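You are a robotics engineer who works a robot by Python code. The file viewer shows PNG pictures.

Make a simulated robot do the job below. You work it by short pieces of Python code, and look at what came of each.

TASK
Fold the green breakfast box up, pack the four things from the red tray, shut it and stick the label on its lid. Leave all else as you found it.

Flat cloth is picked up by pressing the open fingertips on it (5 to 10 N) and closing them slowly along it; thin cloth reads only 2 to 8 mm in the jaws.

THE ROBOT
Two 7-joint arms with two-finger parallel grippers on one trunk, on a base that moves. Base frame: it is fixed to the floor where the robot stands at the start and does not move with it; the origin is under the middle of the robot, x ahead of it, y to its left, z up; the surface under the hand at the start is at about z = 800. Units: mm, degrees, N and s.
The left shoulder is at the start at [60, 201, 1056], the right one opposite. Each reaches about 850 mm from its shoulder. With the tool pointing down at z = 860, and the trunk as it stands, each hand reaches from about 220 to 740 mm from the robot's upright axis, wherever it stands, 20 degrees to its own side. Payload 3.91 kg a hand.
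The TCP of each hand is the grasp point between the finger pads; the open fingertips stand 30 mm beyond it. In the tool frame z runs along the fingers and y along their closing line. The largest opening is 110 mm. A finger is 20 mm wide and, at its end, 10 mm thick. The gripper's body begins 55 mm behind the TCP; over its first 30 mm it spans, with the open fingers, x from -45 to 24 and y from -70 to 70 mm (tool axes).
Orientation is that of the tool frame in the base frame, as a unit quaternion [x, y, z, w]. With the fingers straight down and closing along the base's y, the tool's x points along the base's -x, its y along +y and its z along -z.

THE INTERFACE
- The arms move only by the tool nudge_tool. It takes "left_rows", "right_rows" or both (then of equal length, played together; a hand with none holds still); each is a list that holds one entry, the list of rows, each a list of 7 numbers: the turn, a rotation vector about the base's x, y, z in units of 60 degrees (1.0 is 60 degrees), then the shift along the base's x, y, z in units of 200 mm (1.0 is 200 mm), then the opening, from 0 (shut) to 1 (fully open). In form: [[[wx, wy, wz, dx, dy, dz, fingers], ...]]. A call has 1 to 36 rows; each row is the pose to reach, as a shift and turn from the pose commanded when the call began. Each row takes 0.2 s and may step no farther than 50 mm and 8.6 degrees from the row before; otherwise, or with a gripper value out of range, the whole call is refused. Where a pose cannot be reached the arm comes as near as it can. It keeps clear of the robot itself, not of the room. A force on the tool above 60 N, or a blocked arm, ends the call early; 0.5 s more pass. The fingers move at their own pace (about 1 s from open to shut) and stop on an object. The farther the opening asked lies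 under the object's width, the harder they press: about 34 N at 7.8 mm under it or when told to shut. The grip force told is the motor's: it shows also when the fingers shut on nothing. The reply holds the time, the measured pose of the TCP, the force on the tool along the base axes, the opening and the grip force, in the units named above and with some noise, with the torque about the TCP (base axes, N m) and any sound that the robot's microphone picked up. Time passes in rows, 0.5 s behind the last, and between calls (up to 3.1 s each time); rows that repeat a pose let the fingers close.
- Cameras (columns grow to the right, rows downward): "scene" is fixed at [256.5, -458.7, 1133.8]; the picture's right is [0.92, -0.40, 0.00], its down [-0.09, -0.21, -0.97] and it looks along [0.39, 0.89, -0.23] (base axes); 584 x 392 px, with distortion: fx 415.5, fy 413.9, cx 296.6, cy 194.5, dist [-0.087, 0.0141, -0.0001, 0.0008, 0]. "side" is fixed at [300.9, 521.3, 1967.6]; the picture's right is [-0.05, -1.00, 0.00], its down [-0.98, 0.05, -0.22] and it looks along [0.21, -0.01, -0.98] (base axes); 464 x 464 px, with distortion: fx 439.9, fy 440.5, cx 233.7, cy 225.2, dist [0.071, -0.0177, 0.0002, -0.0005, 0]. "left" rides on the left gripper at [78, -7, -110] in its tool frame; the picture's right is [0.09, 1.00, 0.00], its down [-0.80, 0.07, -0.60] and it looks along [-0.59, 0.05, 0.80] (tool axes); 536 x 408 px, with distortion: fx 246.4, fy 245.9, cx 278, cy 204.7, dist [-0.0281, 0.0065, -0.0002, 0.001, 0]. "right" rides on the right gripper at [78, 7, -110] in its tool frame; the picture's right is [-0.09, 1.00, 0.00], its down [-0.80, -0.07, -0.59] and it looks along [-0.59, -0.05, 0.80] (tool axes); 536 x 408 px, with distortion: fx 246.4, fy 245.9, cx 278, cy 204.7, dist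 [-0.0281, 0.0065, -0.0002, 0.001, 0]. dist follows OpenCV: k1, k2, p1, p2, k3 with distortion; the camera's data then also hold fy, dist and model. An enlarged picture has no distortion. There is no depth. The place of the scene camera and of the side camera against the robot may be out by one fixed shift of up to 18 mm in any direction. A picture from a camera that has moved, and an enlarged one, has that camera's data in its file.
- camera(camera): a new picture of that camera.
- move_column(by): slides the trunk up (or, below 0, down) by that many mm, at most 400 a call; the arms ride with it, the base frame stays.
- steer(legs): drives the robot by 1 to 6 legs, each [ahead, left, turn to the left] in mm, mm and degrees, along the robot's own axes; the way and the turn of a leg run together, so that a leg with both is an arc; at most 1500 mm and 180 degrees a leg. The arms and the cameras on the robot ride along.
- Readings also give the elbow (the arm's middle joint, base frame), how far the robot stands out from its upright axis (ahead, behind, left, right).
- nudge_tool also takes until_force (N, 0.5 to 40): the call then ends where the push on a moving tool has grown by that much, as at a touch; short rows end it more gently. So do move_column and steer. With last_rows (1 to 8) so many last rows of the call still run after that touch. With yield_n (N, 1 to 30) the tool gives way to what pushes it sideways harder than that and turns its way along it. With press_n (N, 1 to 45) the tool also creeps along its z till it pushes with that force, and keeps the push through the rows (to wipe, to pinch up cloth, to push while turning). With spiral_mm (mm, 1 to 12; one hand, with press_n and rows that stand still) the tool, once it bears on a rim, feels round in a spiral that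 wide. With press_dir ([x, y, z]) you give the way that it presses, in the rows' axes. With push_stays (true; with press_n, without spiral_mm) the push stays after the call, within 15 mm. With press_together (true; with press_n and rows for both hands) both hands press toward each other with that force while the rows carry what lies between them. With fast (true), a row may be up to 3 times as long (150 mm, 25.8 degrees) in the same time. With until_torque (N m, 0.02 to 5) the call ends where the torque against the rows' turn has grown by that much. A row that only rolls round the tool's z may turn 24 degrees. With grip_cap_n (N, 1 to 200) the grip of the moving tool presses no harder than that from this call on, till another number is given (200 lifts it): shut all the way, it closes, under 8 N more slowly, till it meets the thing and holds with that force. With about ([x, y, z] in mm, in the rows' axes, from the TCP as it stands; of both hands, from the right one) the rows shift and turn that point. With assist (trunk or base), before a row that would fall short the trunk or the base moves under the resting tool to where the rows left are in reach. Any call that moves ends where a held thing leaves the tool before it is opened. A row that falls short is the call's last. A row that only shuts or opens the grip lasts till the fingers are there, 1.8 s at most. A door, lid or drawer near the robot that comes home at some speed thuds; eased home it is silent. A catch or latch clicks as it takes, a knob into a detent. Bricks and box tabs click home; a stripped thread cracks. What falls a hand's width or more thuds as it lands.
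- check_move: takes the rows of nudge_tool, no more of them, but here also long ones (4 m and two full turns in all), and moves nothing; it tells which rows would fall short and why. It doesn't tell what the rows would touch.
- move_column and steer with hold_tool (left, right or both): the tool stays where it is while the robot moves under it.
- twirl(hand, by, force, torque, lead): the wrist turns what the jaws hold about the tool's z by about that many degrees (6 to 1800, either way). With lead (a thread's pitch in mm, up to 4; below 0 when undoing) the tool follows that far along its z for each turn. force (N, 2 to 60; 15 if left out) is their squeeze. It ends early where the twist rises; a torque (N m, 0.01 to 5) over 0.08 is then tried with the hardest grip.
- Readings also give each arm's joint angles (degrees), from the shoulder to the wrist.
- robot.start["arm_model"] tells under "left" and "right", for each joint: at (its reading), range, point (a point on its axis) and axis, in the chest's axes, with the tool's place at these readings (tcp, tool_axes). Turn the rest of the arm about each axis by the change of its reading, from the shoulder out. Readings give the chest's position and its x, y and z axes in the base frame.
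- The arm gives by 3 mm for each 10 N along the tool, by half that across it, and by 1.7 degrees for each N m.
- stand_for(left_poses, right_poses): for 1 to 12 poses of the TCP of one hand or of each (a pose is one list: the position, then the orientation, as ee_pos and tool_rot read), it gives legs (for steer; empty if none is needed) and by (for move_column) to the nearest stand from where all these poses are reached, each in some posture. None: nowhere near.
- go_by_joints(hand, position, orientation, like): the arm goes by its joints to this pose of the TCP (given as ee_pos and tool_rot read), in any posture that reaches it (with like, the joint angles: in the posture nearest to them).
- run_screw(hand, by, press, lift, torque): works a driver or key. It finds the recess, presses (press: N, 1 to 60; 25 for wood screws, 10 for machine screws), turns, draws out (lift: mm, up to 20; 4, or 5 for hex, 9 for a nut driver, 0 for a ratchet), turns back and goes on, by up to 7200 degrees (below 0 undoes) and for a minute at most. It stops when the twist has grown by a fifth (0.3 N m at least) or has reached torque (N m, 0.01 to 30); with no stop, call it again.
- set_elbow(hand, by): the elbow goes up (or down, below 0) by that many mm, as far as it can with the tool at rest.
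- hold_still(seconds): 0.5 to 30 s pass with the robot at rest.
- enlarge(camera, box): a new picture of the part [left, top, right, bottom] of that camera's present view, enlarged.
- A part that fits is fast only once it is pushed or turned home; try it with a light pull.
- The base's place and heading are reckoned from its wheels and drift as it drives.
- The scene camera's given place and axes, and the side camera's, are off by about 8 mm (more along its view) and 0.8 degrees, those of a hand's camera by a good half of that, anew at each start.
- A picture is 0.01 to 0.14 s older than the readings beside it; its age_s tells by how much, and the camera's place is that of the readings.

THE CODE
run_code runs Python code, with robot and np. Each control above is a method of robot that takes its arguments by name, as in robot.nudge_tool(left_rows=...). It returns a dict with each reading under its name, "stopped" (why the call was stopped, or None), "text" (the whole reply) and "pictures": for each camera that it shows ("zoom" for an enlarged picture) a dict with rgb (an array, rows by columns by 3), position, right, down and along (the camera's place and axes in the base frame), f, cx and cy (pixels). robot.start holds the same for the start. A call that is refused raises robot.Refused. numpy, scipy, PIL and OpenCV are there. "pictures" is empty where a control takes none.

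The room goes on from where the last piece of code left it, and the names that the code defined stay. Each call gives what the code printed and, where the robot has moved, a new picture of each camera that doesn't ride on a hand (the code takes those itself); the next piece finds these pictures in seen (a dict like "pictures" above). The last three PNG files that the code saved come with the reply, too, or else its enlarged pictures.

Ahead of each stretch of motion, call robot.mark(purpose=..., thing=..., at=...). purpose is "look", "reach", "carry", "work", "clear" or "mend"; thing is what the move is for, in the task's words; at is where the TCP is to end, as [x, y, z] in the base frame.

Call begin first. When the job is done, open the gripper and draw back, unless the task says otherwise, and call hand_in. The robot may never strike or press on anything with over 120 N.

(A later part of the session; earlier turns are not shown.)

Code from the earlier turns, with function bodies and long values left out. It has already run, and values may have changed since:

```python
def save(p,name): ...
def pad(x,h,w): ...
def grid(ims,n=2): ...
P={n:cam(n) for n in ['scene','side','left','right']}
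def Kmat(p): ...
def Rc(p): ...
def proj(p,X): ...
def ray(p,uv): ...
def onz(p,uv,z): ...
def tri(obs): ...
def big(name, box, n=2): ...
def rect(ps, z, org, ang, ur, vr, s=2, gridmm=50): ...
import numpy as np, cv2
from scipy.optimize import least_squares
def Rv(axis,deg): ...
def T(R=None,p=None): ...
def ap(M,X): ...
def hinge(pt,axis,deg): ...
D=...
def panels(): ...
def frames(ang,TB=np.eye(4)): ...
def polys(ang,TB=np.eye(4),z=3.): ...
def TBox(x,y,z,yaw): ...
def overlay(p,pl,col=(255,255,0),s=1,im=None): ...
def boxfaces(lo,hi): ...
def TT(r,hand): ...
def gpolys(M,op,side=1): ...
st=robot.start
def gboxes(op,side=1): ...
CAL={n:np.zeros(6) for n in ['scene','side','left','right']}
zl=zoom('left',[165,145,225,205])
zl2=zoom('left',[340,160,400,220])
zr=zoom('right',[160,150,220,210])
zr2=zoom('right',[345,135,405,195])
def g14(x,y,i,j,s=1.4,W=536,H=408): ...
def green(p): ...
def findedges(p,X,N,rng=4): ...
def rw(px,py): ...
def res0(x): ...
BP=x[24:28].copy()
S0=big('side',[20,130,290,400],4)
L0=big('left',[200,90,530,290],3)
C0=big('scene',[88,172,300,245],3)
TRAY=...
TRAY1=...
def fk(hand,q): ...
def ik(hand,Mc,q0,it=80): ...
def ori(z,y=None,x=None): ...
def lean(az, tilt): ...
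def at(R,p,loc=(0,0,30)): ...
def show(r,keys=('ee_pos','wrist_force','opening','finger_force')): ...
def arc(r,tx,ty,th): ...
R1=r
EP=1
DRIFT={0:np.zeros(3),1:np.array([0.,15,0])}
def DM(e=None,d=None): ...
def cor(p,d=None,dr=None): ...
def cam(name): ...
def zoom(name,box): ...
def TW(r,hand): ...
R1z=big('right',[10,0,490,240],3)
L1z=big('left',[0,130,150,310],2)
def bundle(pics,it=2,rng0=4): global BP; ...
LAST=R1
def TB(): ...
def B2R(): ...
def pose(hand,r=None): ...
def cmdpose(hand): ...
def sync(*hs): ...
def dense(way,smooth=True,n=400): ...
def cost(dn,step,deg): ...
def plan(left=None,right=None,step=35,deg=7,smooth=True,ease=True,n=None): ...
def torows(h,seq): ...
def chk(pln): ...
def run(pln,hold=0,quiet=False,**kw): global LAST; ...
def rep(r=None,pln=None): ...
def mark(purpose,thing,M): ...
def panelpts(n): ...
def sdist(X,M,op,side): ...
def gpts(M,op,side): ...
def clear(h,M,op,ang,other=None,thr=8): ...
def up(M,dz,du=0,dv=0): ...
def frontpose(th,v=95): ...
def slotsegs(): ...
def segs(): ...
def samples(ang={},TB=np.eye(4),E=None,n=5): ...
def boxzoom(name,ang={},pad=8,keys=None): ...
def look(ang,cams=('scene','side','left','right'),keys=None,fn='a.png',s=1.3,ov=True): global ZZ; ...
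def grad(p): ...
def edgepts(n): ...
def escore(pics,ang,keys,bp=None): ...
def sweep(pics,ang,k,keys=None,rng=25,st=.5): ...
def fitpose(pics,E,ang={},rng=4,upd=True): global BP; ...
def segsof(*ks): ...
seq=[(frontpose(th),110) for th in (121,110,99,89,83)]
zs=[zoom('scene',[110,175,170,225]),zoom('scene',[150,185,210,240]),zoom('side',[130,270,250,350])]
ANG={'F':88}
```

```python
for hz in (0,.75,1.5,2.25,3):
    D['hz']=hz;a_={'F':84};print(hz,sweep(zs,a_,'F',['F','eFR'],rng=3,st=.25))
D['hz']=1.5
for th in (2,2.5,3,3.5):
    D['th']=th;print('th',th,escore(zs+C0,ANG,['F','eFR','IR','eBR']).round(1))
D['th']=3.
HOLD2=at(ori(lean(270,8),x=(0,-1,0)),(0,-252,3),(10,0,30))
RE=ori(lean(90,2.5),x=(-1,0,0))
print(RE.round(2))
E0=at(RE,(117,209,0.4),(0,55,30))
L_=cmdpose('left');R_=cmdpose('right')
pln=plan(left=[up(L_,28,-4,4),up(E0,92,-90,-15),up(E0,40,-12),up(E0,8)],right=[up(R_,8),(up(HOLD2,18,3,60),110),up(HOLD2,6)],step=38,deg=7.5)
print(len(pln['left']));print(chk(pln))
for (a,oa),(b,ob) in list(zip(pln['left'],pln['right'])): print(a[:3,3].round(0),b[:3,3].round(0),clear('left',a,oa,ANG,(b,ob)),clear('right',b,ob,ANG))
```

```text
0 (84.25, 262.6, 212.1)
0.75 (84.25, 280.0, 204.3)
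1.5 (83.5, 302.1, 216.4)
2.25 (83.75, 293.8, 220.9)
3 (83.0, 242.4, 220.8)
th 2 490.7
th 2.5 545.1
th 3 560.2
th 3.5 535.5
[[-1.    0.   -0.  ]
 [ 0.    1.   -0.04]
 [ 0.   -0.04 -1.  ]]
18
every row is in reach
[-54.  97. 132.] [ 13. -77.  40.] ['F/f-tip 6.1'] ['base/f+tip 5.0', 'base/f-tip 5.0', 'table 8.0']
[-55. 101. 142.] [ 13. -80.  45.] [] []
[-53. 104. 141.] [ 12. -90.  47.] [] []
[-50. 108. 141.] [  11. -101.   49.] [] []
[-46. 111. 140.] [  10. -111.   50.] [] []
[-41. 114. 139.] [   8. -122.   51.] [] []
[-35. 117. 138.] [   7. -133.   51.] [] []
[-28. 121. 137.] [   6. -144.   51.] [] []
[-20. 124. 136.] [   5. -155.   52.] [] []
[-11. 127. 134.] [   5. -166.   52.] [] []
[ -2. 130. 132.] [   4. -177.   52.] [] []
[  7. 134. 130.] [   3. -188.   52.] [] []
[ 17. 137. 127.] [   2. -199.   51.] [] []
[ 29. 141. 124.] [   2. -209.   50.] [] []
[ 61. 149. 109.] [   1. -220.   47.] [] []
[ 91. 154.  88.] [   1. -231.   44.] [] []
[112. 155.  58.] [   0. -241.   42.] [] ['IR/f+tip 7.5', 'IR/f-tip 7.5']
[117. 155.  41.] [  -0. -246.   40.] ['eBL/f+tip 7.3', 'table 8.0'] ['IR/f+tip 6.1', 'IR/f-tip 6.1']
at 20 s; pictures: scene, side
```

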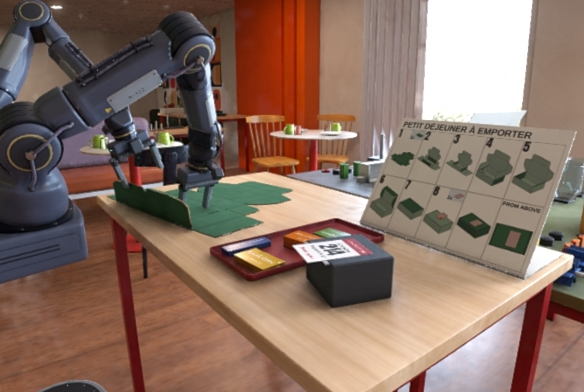

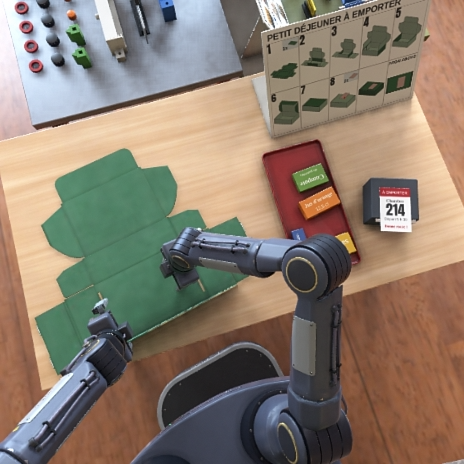

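```python
pln=plan(left=[up(L_,28,-4,4),up(E0,92,-90,-15),up(E0,40,-12),up(E0,9)],right=[up(R_,14),(up(HOLD2,24,3,60),110),up(HOLD2,12)],step=38,deg=7.5)
mark('reach','back wall of the green breakfast box',pln['left'][-1][0])
r=run(pln)
fitpose(big('side',[20,130,290,400],3),segsof('slot','IL','IR','eBL','eBR','fL','fR','tuck'))
zs=[zoom('scene',[110,175,170,225]),zoom('scene',[150,185,210,240]),zoom('side',[130,270,250,350])]
print(sweep(zs,ANG,'F',['F','eFR']),sweep(zs,ANG,'eFR',rng=8),sweep(zs,ANG,'eFL',rng=8))
save(grid([overlay(cor(z),polys(ANG,TB()),s=1.3) for z in [zs[0],zoom('left',[290,100,440,220]),cam('left'),cam('right')]]),'a.png')
```

```text
t 24.0 stopped: None
  left tcp [115.7 156.2  42.8] F [-0.44 -0.24 -0.7 ] Tq [ 0.03 -0.03  0.04] op 109.8 grip 0.1 err [-1.3  0.8  1. ] 0.3deg
  right tcp [  -1.2 -247.3   38.1] F [-1.1 -0.5  0.7] Tq [0.02 0.   0.01] op 109.9 grip 0.1 err [-1.2 -1.  -8. ] 0.5deg
  # left joints allow a turn about the tool's z of: [210.0, -190.0]
  # right joints allow a turn about the tool's z of: [320.0, -120.0]
pose [404.77 734.38 799.75  24.61] moved [-0.2 -0.2  0. ] 0.01 n 178 med 0.26
(82.5, 309.0, 58.2) (0.0, 120.4, 67.9) (-2.0, 52.7, 26.6)
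at 24 s; pictures: scene, side, a.png
```

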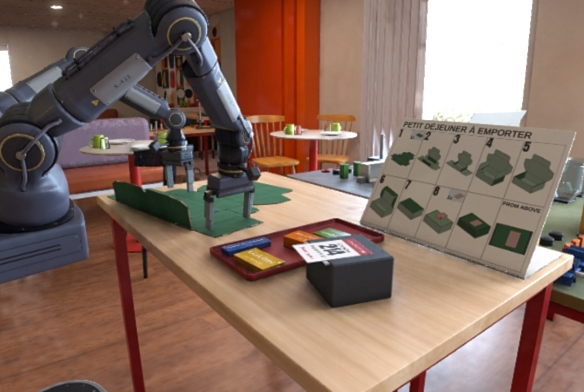

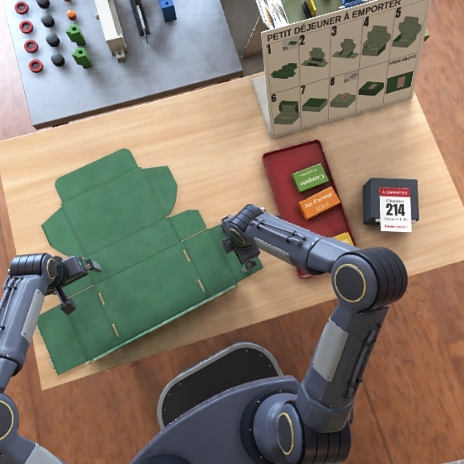

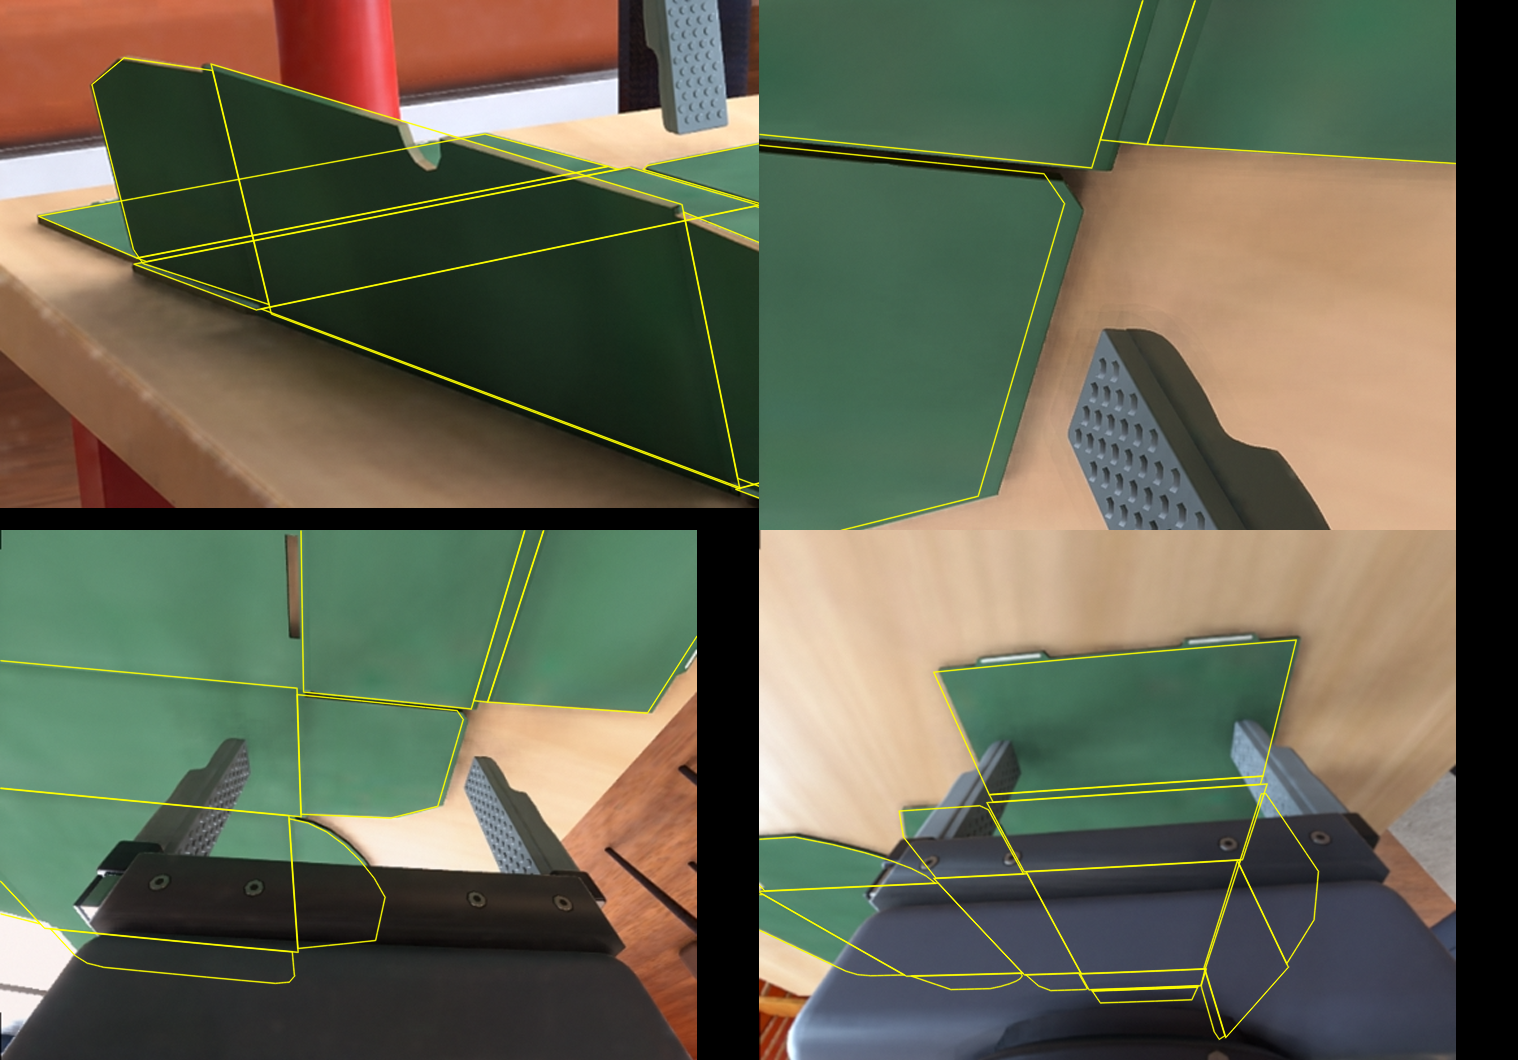

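```python
sync('left','right')
mark('work','green breakfast box',HOLD2)
r=run({'right':[(up(HOLD2,1.5),110)]*5},press_n=18,press_dir=[0,0,-1],push_stays=True)
print('tip',ap(pose('right'),[10,60,30]))
mark('reach','back left ear of the green breakfast box',up(E0,0,0,-3))
r=run(plan(left=[up(E0,-3,0,1.5)],step=3,ease=False),until_force=3)
M=pose('left');print('pad tip',ap(M,[0,55,30]),'back',ap(M,[0,65,30]),'inner',ap(M,[0,-55,30]))
```

```text
t 25.1 stopped: None
  left tcp [115.5 156.2  42.8] F [-0.49 -0.11  0.3 ] Tq [-0.   -0.01  0.03] op 109.8 grip 0.0 
  right tcp [ 1.000e-01 -2.467e+02  3.360e+01] F [-4.88 -0.9  17.7 ] Tq [-0.15  0.06  0.05] op 109.8 grip 0.1 err [ 0.1 -0.4 -2. ] 0.3deg
  # right joints allow a turn about the tool's z of: [320.0, -120.0]
tip [ -59.81387837 -252.52861108    2.32536096]
t 26.8 stopped: stopped in row 5 (left hand): the force on the tool changed by as much as was asked; the commanded pose now lies on the row's line, as far along as the tool got
  left tcp [117.5 155.1  33.1] F [ 1.09 -0.26  2.4 ] Tq [ 0.06 -0.04 -0.04] op 109.8 grip 0.1 err [ 0.5 -1.7  3.3] 0.3deg
  right tcp [ 1.000e-01 -2.467e+02  3.370e+01] F [-4.48e+00  1.00e-02  1.82e+01] Tq [-0.17  0.09  0.02] op 109.8 grip 0.1 
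  # left joints allow a turn about the tool's z of: [210.0, -190.0]
  # stopped in row 5 (left hand): the force on the tool changed by as much as was asked; the commanded pose now lies on the row's line, as far along as the tool got
pad tip [117.42258993 208.91495134   0.9371345 ] back [117.410565   218.90740193   0.54882189] inner [117.5548641   98.99799489   5.20857322]
at 27 s; pictures: scene, side
```

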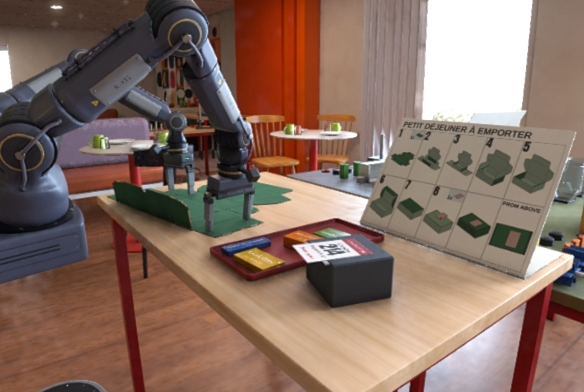

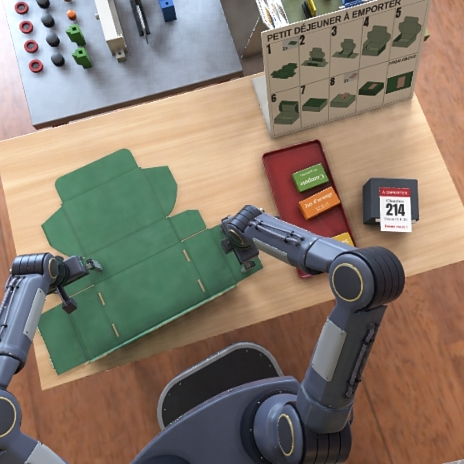

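```python
np.set_printoptions(suppress=True,linewidth=200)
M0=cmdpose('left')
r=run({'left':[(up(M0,0,0,-3),110),(up(M0,0,0,-6),110)]},hold=2)
M=pose('left');print('pad tip',ap(M,[0,55,30]))
save(grid([overlay(cor(z),polys(ANG,TB()),s=1.3) for z in [zoom('left',[300,130,420,220]),zoom('scene',[150,170,190,197])]]),'a.png')
```

```text
t 27.6 stopped: None
  left tcp [117.5 149.7  31.5] F [ 0.56  2.27 -0.1 ] Tq [ 0.07 -0.01  0.01] op 110.2 grip 0.1 err [-0.   0.5 -1.6] 0.1deg
  right tcp [   0.1 -246.7   33.6] F [-4.43 -1.87 18.1 ] Tq [-0.16  0.07  0.  ] op 109.8 grip 0.0 
  # left joints allow a turn about the tool's z of: [210.0, -190.0]
pad tip [117.35390573 203.46557917  -0.64052365]
at 28 s; pictures: scene, side, a.png
```

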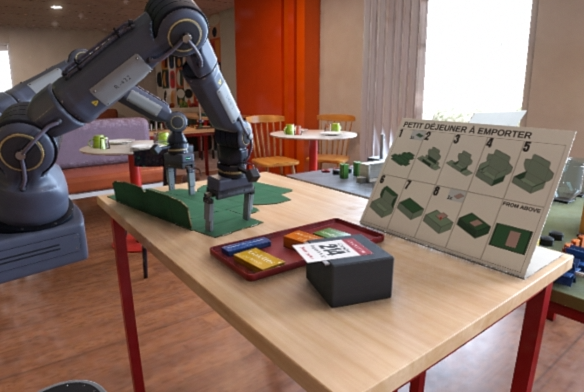

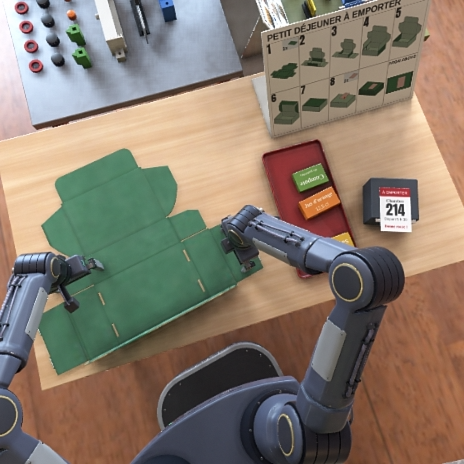

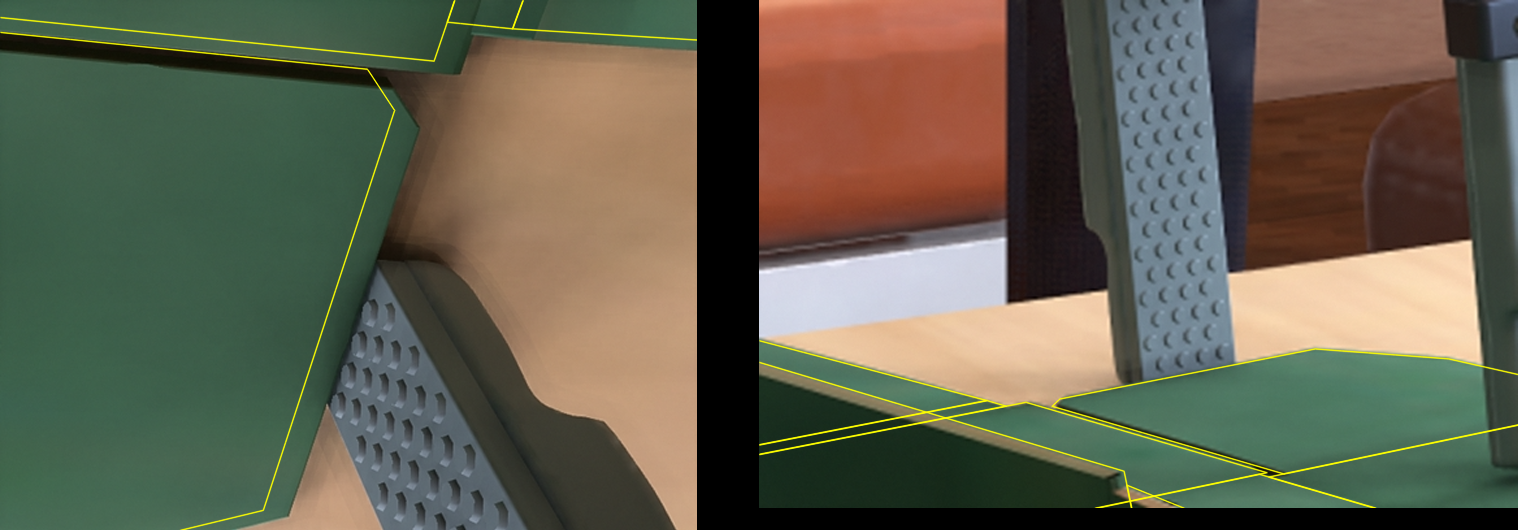

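```python
z=zoom('left',[330,140,400,200]);q=cor(z)
im=overlay(q,polys(ANG,TB()),s=2);im=overlay(q,gpolys(TW(LAST,'left'),110)[:4],(255,0,255),2,im)
save(im,'a.png')
fitpose(big('left',[0,0,536,230],3),segsof('slot','IL','eBL','fL'),upd=False)
fitpose(big('right',[0,0,536,230],3),segsof('slot','IR','eBR','fR'),upd=False)
fitpose(big('side',[20,130,290,400],3),segsof('slot','IL','IR','eBL','eBR','fL','fR','tuck'),upd=False)
print(LAST['left_joint angles'],z['position'],cam('left')['position'],ap(TT(LAST,'left'),[78,-7,-110]))
```

```text
pose [404.64 737.54 799.75  24.74] moved [1.2 2.9 0. ] 0.13 n 69 med 0.27
pose [401.71 732.95 799.75  24.82] moved [-3.4 -0.   0. ] 0.2 n 75 med 0.26
pose [404.77 734.39 799.75  24.62] moved [0. 0. 0.] 0.0 n 173 med 0.25
[0.4, 61.7, 9.6, 67.8, -31.8, 56.6, 22.8] [384.9 873.2 943.5] [384.9 873.2 943.5] [386.61093325 870.75786048 941.54338799]
at 28 s; pictures: a.png
```

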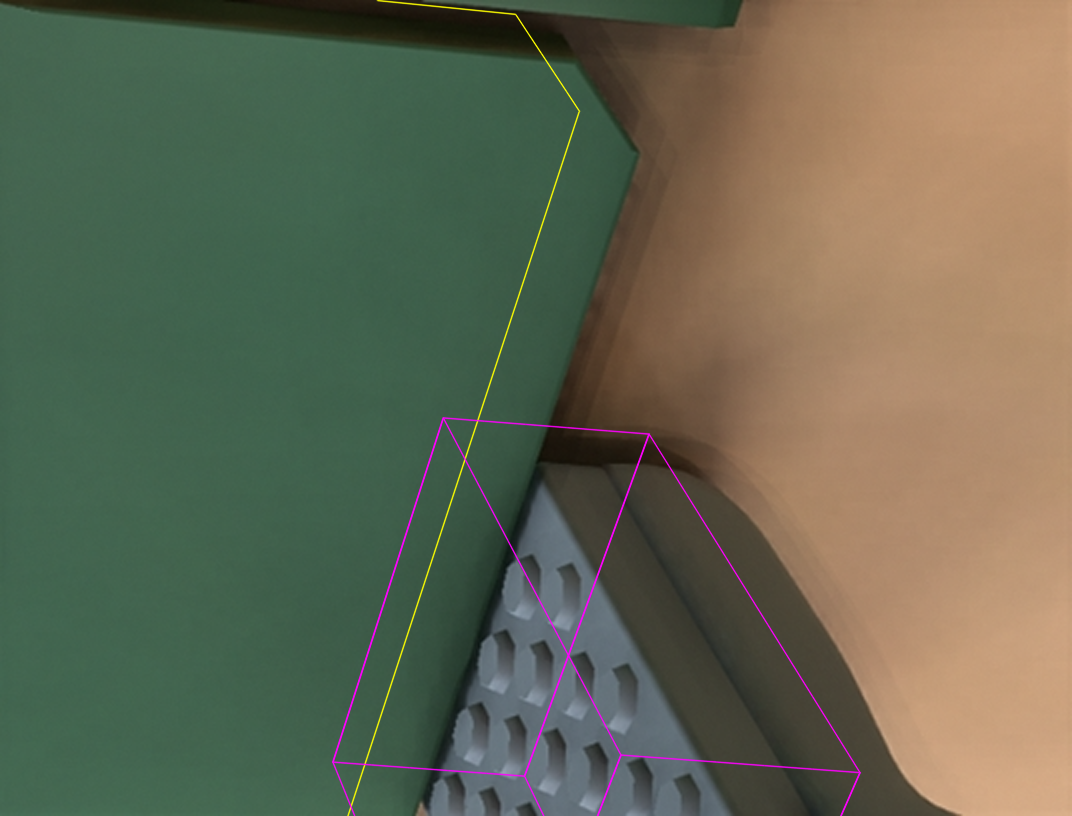

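```python
def rel(r,h,p):
    M=np.linalg.inv(TT(r,h));Rn=Rc(p)@M[:3,:3].T
    return ap(M,p['position']).round(1),Rn.round(3).tolist()
print(rel(st,'left',P['left']));print(rel(R1,'left',L1z[0]));print(rel(LAST,'left',cam('left')))
print(rel(st,'right',P['right']));print(rel(R1,'right',R1z[0]));print(rel(LAST,'right',cam('right')))
rr=robot.camera(camera='left');print([k for k in rr]);print(rr['text'])
print(LAST['left_ee_pos'],LAST['left_tool_rot'])
```

```text
(array([  78.9,   -8.2, -110.9]), [[0.088, 0.996, 0.0], [-0.802, 0.071, -0.593], [-0.591, 0.052, 0.805]])
(array([  77.8,   -6.1, -110.6]), [[0.089, 0.996, 0.001], [-0.802, 0.072, -0.593], [-0.591, 0.052, 0.805]])
(array([  78.6,   -4.2, -112.1]), [[0.088, 0.996, 0.002], [-0.799, 0.072, -0.596], [-0.594, 0.051, 0.803]])
(array([  80. ,    6.6, -111.2]), [[-0.088, 0.996, 0.0], [-0.801, -0.071, -0.595], [-0.593, -0.053, 0.804]])
(array([  79.5,    5.1, -109.3]), [[-0.089, 0.996, 0.0], [-0.801, -0.071, -0.594], [-0.592, -0.053, 0.804]])
(array([  77.7,    9.3, -110.9]), [[-0.087, 0.996, 0.001], [-0.802, -0.07, -0.593], [-0.591, -0.052, 0.805]])
['stopped', 'text', 'taken', 'pictures']
taken
[456.6, 904.8, 831.2] [-0.207, 0.978, -0.019, 0.003]
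at 28 s; pictures: none, as the robot has not moved
```

```python
MOUNT={'left':(np.array([78.,-7,-110]),np.array([[0.088,0.996,0.0],[-0.802,0.071,-0.593],[-0.591,0.052,0.805]])),
'right':(np.array([78.,7,-110]),np.array([[-0.088,0.996,0.0],[-0.802,-0.071,-0.593],[-0.591,-0.052,0.805]]))}
def fixp(p,r):
    if p['name'] in MOUNT:
        M=TT(r,p['name']);p['position']=ap(M,MOUNT[p['name']][0]);p['fixed']=True
    return p
def cam(name):
    p=robot.camera(camera=name)['pictures'][name];p['name']=name;p['ep']=EP;return fixp(p,LAST)
def zoom(name,box):
    p=robot.enlarge(camera=name,box=[float(b) for b in box])['pictures']['zoom'];p['name']=name;p['ep']=EP;return fixp(p,LAST)
for p in L0+[zl,zl2,zr,zr2,P['left'],P['right']]+TRAY['right']+[TRAY1['right'],TRAY1['lright']]: fixp(p,st)
for p in R1z+L1z: fixp(p,R1)
CAL['left'][3:]+=MOUNT['left'][1]@np.array([.9,-1.2,-.9]);CAL['right'][3:]+=MOUNT['right'][1]@np.array([2,-.4,-1.2])
BPnow=BP.copy();BP=np.array([403.23,733.48,799.75,25.13])
PICS=S0+L0+C0+R1z+L1z
bundle(PICS,2,3)
BP=BP+(BPnow-np.array([403.23,733.48,799.75,25.13]))
fitpose(big('side',[20,130,290,400],3),segsof('slot','IL','IR','eBL','eBR','fL','fR','tuck'))
L3z=big('left',[0,0,536,230],3);R3z=big('right',[0,0,536,230],3)
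fitpose(L3z,segsof('slot','IL','eBL','fL'),upd=False)
fitpose(R3z,segsof('slot','IR','eBR','fR'),upd=False)
print('pad tip',ap(pose('left'),[0,55,30]),ap(pose('right'),[10,60,30]))
z=zoom('left',[330,140,400,200]);q=cor(z)
im=overlay(q,polys(ANG,TB()),s=2);im=overlay(q,gpolys(TW(LAST,'left'),110)[:4],(255,0,255),2,im)
save(im,'a.png')
```

```text
side 7 0.1; side 15 0.17; side 10 0.13; side 18 0.24; side 42 0.3; side 21 0.16; side 32 0.19; side 28 0.16; side 19 0.3; side 30 0.23; side 21 0.14; side 32 0.3; side 8 0.23; left 11 0.15; left 18 0.56; left 35 0.33; left 68 0.25; left 28 0.43; left 36 0.2; left 44 0.28; left 12 0.18; scene 46 0.29; scene 34 0.15; scene 28 0.32; scene 70 0.41; scene 27 0.32; scene 51 0.38; scene 23 0.68; scene 30 0.39; scene 26 0.25; right 48 0.29; right 11 0.25; right 24 0.18; right 46 0.18; right 27 0.25; right 20 0.11; right 27 0.12; right 13 0.34; right 28 0.15; left 45 0.51; left 48 0.45; left 31 0.49; left 13 0.39; 
{'scene': array([ 0.87, -0.21, -0.03,  8.84,  2.6 , -3.9 ]), 'side': array([-0.32, -0.01,  0.31, -6.73, -7.91,  8.27]), 'left': array([ 0.42,  0.1 , -0.13,  0.89, -5.16, -1.71]), 'right': array([ 0.03, -0.16,  0.  , -1.73,  4.02, -3.58])} [403.97 733.91 799.49  25.05] [-3.63 13.29  0.63] 47.36413424384475 1330 {'a': 83.3, 'b': 127.6, 'H': 78.0, 'fw': 124.6, 'ev': 204.1, 's1': 206.0, 's2': 212.5, 's3': 288.3, 'l1': 327.0, 'lw': 117.2, 'fv': 185.4, 't1': 397.7, 'tw': 112.1, 'hz': 1.5, 'th': 3.0, 'su0': 27.0, 'su1': 61.8, 'sv0': 119.0, 'sv1': 123.9}
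box in reported frame [407.5 720.5 799.5] 24.425413284989684
pose [405.53 734.81 799.49  24.54] moved [ 0. -0.  0.] 0.0 n 173 med 0.21
pose [405.29 732.62 799.49  24.2 ] moved [-1.1 -1.9  0. ] -0.34 n 66 med 0.53
pose [405.23 731.85 799.49  24.73] moved [-1.5 -2.6  0. ] 0.19 n 74 med 0.2
pad tip [117.73556117 202.17363474  -0.37993259] [ -60.17163603 -253.74670596    2.79214862]
at 28 s; pictures: a.png
```

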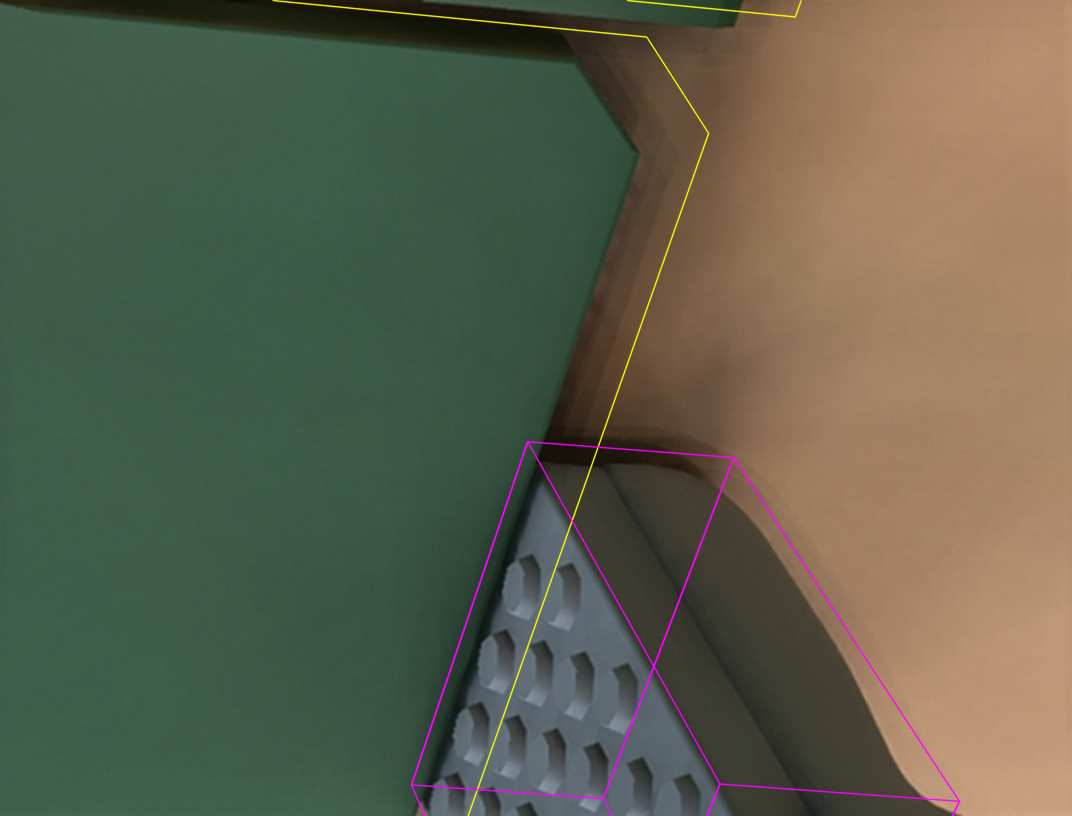

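```python
def shiftdrift(du,dv):
    DRIFT[EP][:2]+=TB()[:2,:2]@np.array([du,dv])
shiftdrift(1.3,2.2)
M0=cmdpose('left');c=ap(pose('left'),[0,55,30]);print(c)
def arcpath(M0,c,hv,s,phis,extra):
    out=[]
    for ph,ex in zip(phis,extra):
        d=np.array([0,c[1]-s*ex-hv,c[2]-1.5]);n=np.array([c[0],hv,1.5])+Rv((s,0,0),ph)@d
        out.append(T(None,n-c)@M0)
    return out
phis=[0.5,3,7,12,18,25,32,39,46,53,60,66,70];ex=[1.3,1.6,1.8,2,2,2.2,2.2,2.4,2.5,2.5,2.5,2.5,2.5]
seq=[(M,110) for M in arcpath(M0,c,D['fw'],1,phis,ex)]
mark('work','back left ear of the green breakfast box',seq[-1][0])
r=run({'left':seq},hold=2)
ANG['eBL']=70
zs=[zoom('scene',[150,155,210,200]),zoom('left',[200,60,420,230]),zoom('side',[40,230,130,320])]
print(sweep(zs,ANG,'eBL',rng=72,st=1))
save(grid([overlay(cor(z),polys(ANG,TB()),s=1.3) for z in zs]),'a.png')
```

```text
[119.03556117 204.37363474  -0.37993259]
t 30.7 stopped: None
  left tcp [118.4 100.2 108.1] F [-0.8   1.89  4.1 ] Tq [0.34 0.05 0.06] op 110.2 grip 0.0 err [-0.7  1.8  0.9] 0.1deg
  right tcp [   1.2 -245.8   33.9] F [-3.27 -1.94 17.3 ] Tq [-0.12  0.1  -0.01] op 109.8 grip 0.1 
  # left joints allow a turn about the tool's z of: [210.0, -180.0]
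(74.0, 87.1, 12.3)
at 31 s; pictures: scene, side, a.png
```

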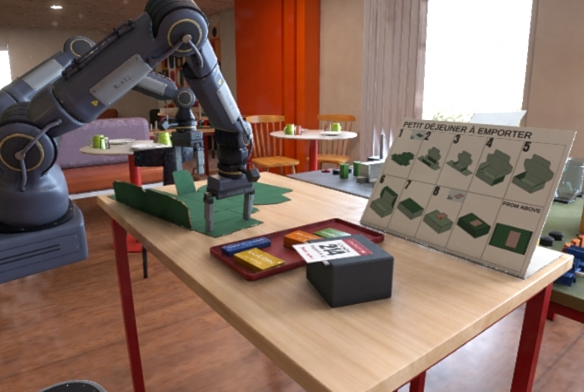

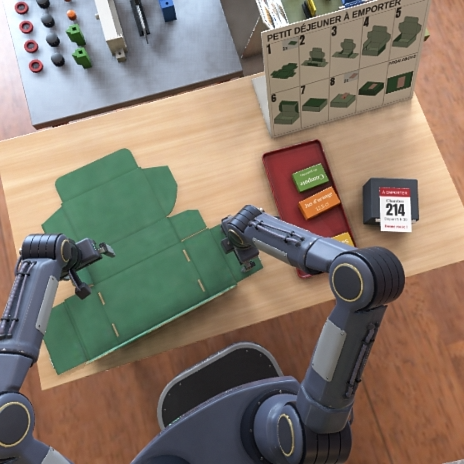

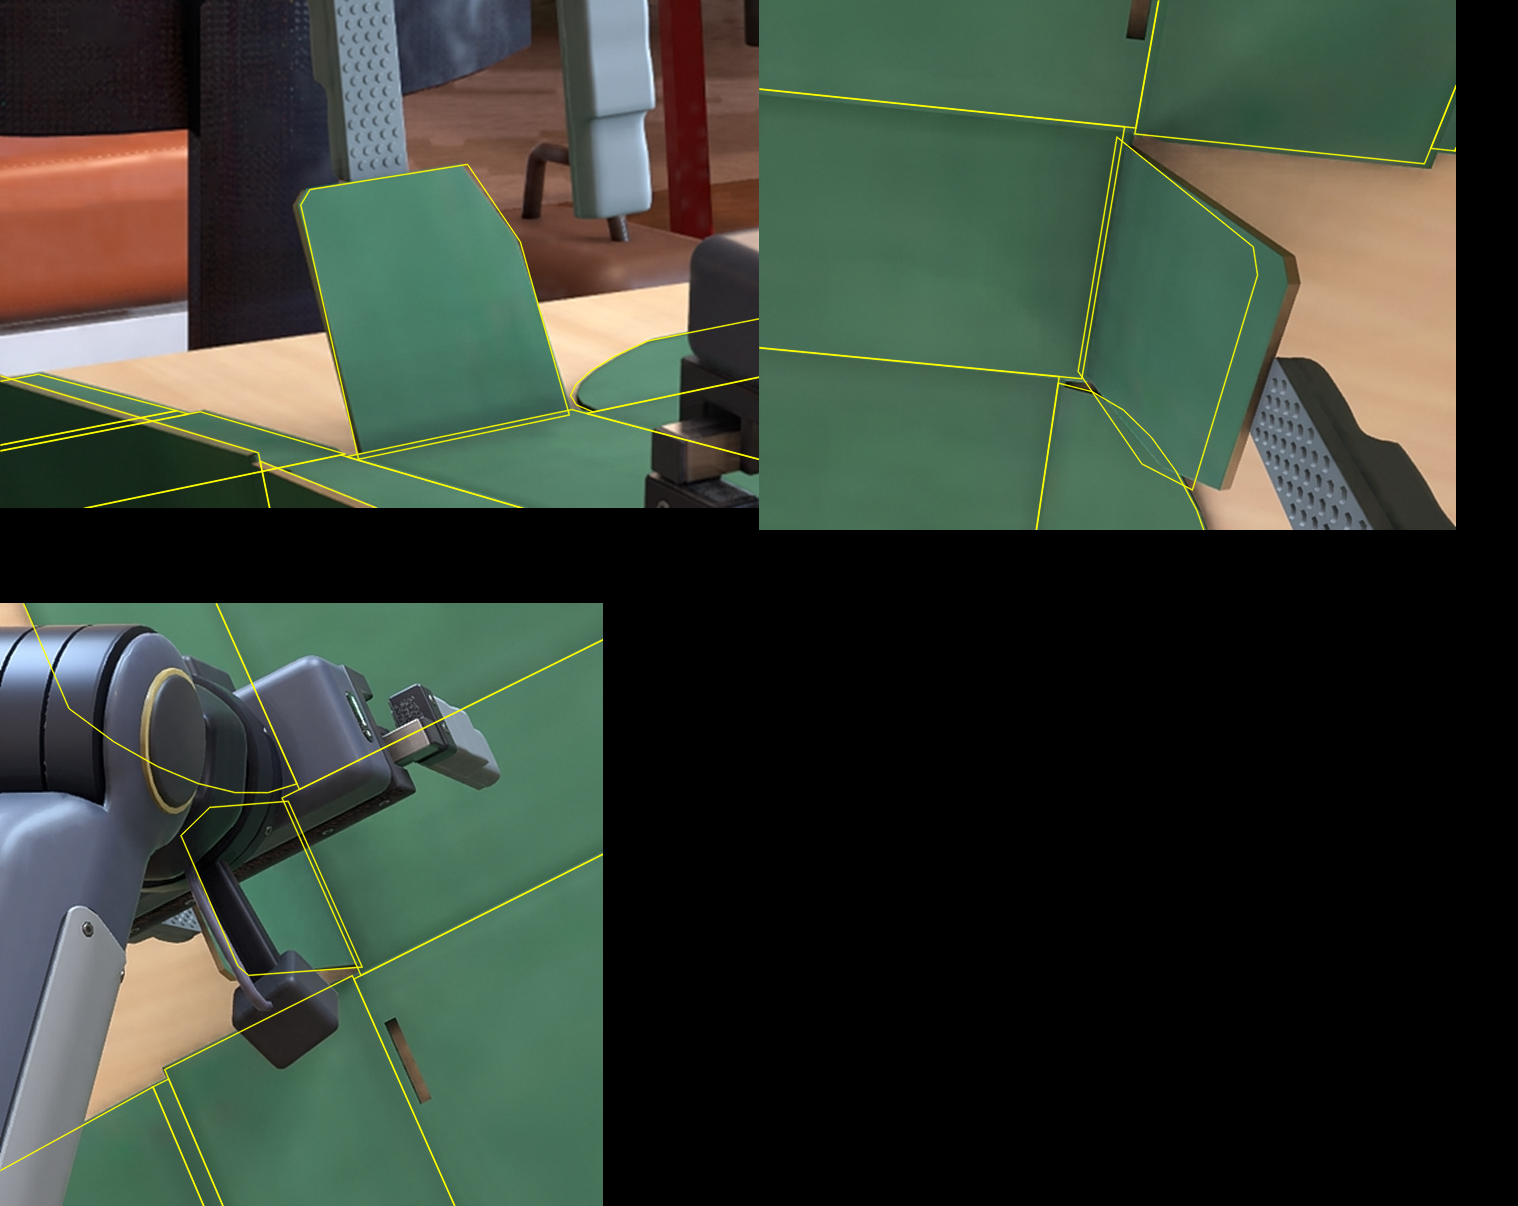

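```python
def earpinch(B,e,eps=20,tip=(124,172),back=0):
    ee=np.radians(eps);zt=np.array([-np.sin(ee),-np.cos(ee),0])
    G=at(ori(zt,y=(0,0,-1)),np.array([tip[0],tip[1],1.5])-zt*back)
    return frames({'B':B,'eBL':e})['eBL']@G
M0=cmdpose('left');c=ap(M0,[0,55,30]);print(c)
def padat(R,ph,rad,op=110): return at(R,(119,D['fw']+rad*np.cos(np.radians(ph))+1.5*np.sin(np.radians(ph)),1.5+rad*np.sin(np.radians(ph))-1.5*np.cos(np.radians(ph))),(0,op/2,30))
PRE=earpinch(0,47,back=48)
way=[padat(M0[:3,:3],62,78),padat(M0[:3,:3],53,80),(padat(ori(lean(85,10),x=(-1,0,0)),46,87,100),100),(PRE,34)]
pln=plan(left=way,step=16,deg=7)
for M,o in pln['left']: print(M[:3,3].round(0),round(o),clear('left',M,o,{**ANG,'eBL':46}))
traj=[(0,47),(8,47),(16,46),(24,44),(32,41),(40,37),(48,32),(56,26),(63,20),(70,13),(77,7),(84,2),(91,-1),(98,-4),(105,-7),(112,-10),(119,-13),(125,-16),(131,-18),(136,-20)]
full=pln['left']+[(earpinch(0,47),34)]+[(earpinch(*t),0) for t in traj]
print(len(full),robot.check_move(left_rows=torows('left',full[:36]))['text'])
Mc=np.linalg.inv(T(np.array(LAST['chest axes']).T,LAST['chest position']))@B2R();q=LAST['left_joint angles']
for B,e in traj:
    M=earpinch(B,e);q,ep,er,pts=ik('left',Mc@M,q);a={**ANG,'B':B,'eBL':e}
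    print(B,e,q.round(0),round(ep,1),[x for x in clear('left',M,3,a,thr=12) if not x.startswith('eBL/f')],clear('right',pose('right'),110,a,thr=15)[3:])
```

```text
[119.10346043 152.24497324  75.04814769]
[119. 105. 104.] 110 []
[119. 118.  97.] 110 ['eBL/f+tip 4.8']
[119. 133.  99.] 105 ['eBL/f+tip 4.6']
[120. 147. 101.] 96 ['eBL/f+tip 7.5']
[122. 159. 101.] 85 []
[126. 172. 100.] 73 []
[131. 183.  99.] 62 []
[138. 193.  97.] 51 []
[146. 203.  92.] 40 []
[151. 207.  90.] 34 []
31 every row is in reach
0 47 [ 15.  82.  28.  24.  -8. 100.  -9.] 0.0 [] []
8 47 [ 19.  73.  29.  42.  -9.  85. -13.] 0.0 [] []
16 46 [ 23.  67.  31.  54.  -9.  74. -17.] 0.0 [] []
24 44 [ 28.  64.  34.  64.  -9.  64. -23.] 0.0 [] []
32 41 [ 33.  62.  37.  71.  -9.  57. -31.] 0.0 [] []
40 37 [ 38.  62.  41.  76.  -8.  52. -40.] 0.0 [] []
48 32 [ 44.  65.  46.  78.  -8.  50. -51.] 0.0 [] []
56 26 [ 48.  69.  51.  77.  -9.  52. -61.] 0.0 [] []
63 20 [ 50.  73.  54.  75. -10.  56. -71.] 0.0 [] []
70 13 [ 50.  77.  57.  69. -11.  62. -80.] 0.0 ['table 2.2'] []
77 7 [ 49.  80.  59.  65. -13.  68. -89.] 0.0 ['table -7.9'] []
84 2 [ 49.  82.  61.  62. -15.  72. -96.] 0.0 ['table -12.2'] []
91 -1 [  49.   83.   62.   62.  -16.   72. -103.] 0.1 ['table -12.5'] []
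98 -4 [  50.   83.   64.   63.  -18.   73. -109.] 0.1 ['table -13.1'] []
105 -7 [  50.   83.   65.   64.  -20.   73. -116.] 0.1 ['table -10.8'] []
112 -10 [  51.   83.   66.   65.  -23.   72. -122.] 0.0 ['table -5.7'] []
119 -13 [  51.   83.   67.   67.  -25.   71. -127.] 0.0 ['table 2.0'] []
125 -16 [  52.   83.   68.   68.  -27.   70. -132.] 0.0 ['table 11.5'] []
131 -18 [  53.   82.   69.   71.  -30.   68. -136.] 0.0 [] []
136 -20 [  54.   82.   70.   74.  -32.   66. -139.] 0.0 [] []
at 31 s; pictures: scene, side
```

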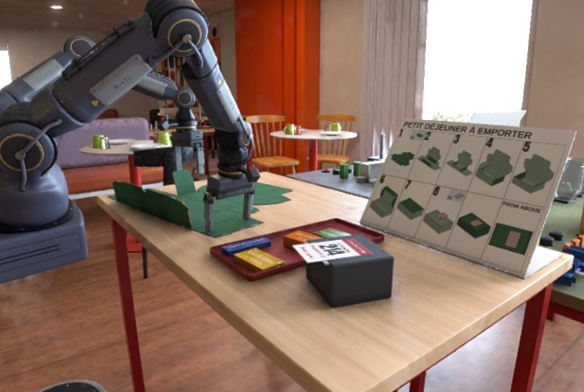

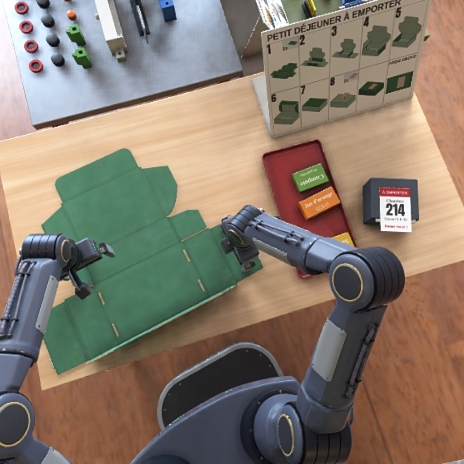

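```python
im=rect([cor(p) for p in S0+[zoom('side',[0,130,120,400])]],BP[2],BP[:2],BP[3],(-200,320),(150,400),s=2,gridmm=50);save(im,'a.png')
for B,e in [(77,7),(84,2),(91,-1),(98,-4),(105,-7),(112,-10)]:
  for eps,tip in((20,(124,172)),(22,(129,173))):
    X=gpts(earpinch(B,e,eps,tip),3,1);X=X[X[:,2]<8];print(B,eps,X.min(0).round(0) if len(X) else None,X.max(0).round(0) if len(X) else None)
```

```text
77 20 [ 32. 333.  -8.] [ 67. 374.   6.]
77 22 [ 45. 338.   3.] [ 66. 353.   8.]
84 20 [ 52. 333. -12.] [ 85. 375.   7.]
84 22 [ 53. 340.  -1.] [ 85. 354.   7.]
91 20 [ 64. 334. -12.] [ 97. 376.   4.]
91 22 [ 64. 341.  -2.] [ 96. 354.   4.]
98 20 [ 75. 333. -13.] [110. 376.   8.]
98 22 [ 76. 340.  -2.] [108. 367.   8.]
105 20 [ 86. 333. -11.] [121. 376.   8.]
105 22 [ 88. 339.  -0.] [118. 355.   8.]
112 20 [ 97. 334.  -6.] [131. 363.   7.]
112 22 [ 98. 342.   5.] [ 98. 342.   5.]
at 31 s; pictures: a.png
```

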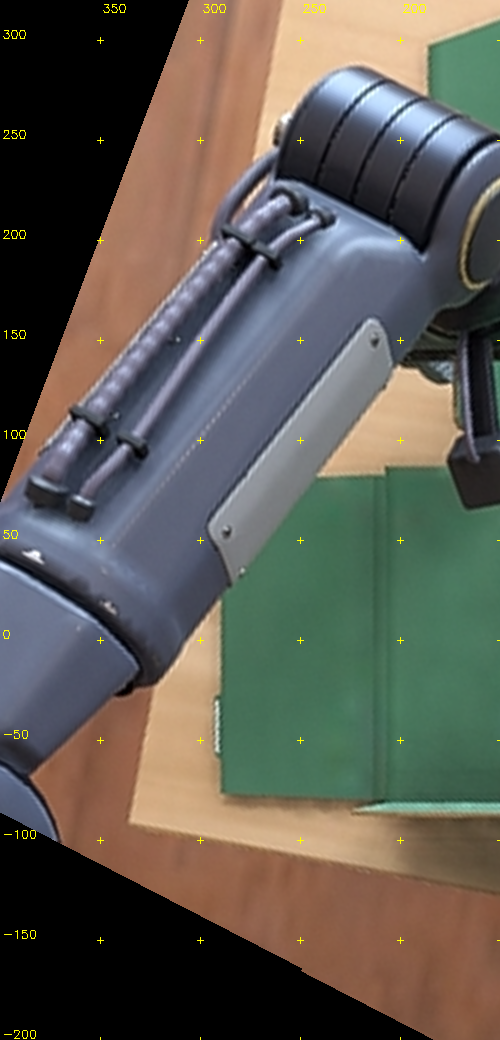

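```python
def earpinch(B,e,eps=21,tip=(127,172),back=0):
    ee=np.radians(eps);zt=np.array([-np.sin(ee),-np.cos(ee),0])
    G=at(ori(zt,y=(0,0,-1)),np.array([tip[0],tip[1],1.5])-zt*back)
    return frames({'B':B,'eBL':e})['eBL']@G
PRE=earpinch(0,47,back=42)
way=[padat(M0[:3,:3],62,78),padat(M0[:3,:3],53,80),(padat(ori(lean(85,10),x=(-1,0,0)),46,87,100),100),(PRE,34)]
pln=plan(left=way,step=16,deg=7);print(chk(pln))
mark('reach','back left ear of the green breakfast box',PRE)
r=run(pln)
ANG['eBL']=47
zs=[zoom('scene',[150,155,210,200]),zoom('left',[160,100,400,280]),zoom('side',[40,230,130,320])]
print(sweep(zs,ANG,'eBL',rng=20,st=.5))
save(grid([overlay(cor(z),polys(ANG,TB()),s=1.3) for z in zs]),'a.png');print(r['left_joint angles'])
```

```text
left hand would fall short: row 10 (row 10: joint 4, 6 at its end (1 is at the shoulder); short by 5.0 mm and 2.0 degrees; no clear posture reaches the last pose from here; it does with the base 100.0 mm ahead and 0.0 to the left; it does with the tool turned by [27.0, -11.0, 9.0] degrees about the base axes; with assist the robot looks for a place from which the rows are in reach)
t 33.6 stopped: None
  left tcp [149.7 200.   89.4] F [-0.01  0.22  0.2 ] Tq [ 0.03  0.01 -0.01] op 34.0 grip 0.1 err [-3.1 -2.8  4.1] 1.6deg
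  right tcp [   1.2 -245.7   33.9] F [-4.53 -1.82 17.8 ] Tq [-0.15  0.12 -0.02] op 109.8 grip 0.0 
  # left hand out of reach, approached as far as the arm can: row 10 (row 10: joint 4, 6 at its end (1 is at the shoulder); short by 5.0 mm and 2.0 degrees)
  # left joints allow a turn about the tool's z of: [160.0, -180.0]
(41.0, 98.1, 38.0)
[11.2, 86.5, 26.2, 4.6, -8.2, 112.7, -10.1]
at 34 s; pictures: scene, side, a.png
```

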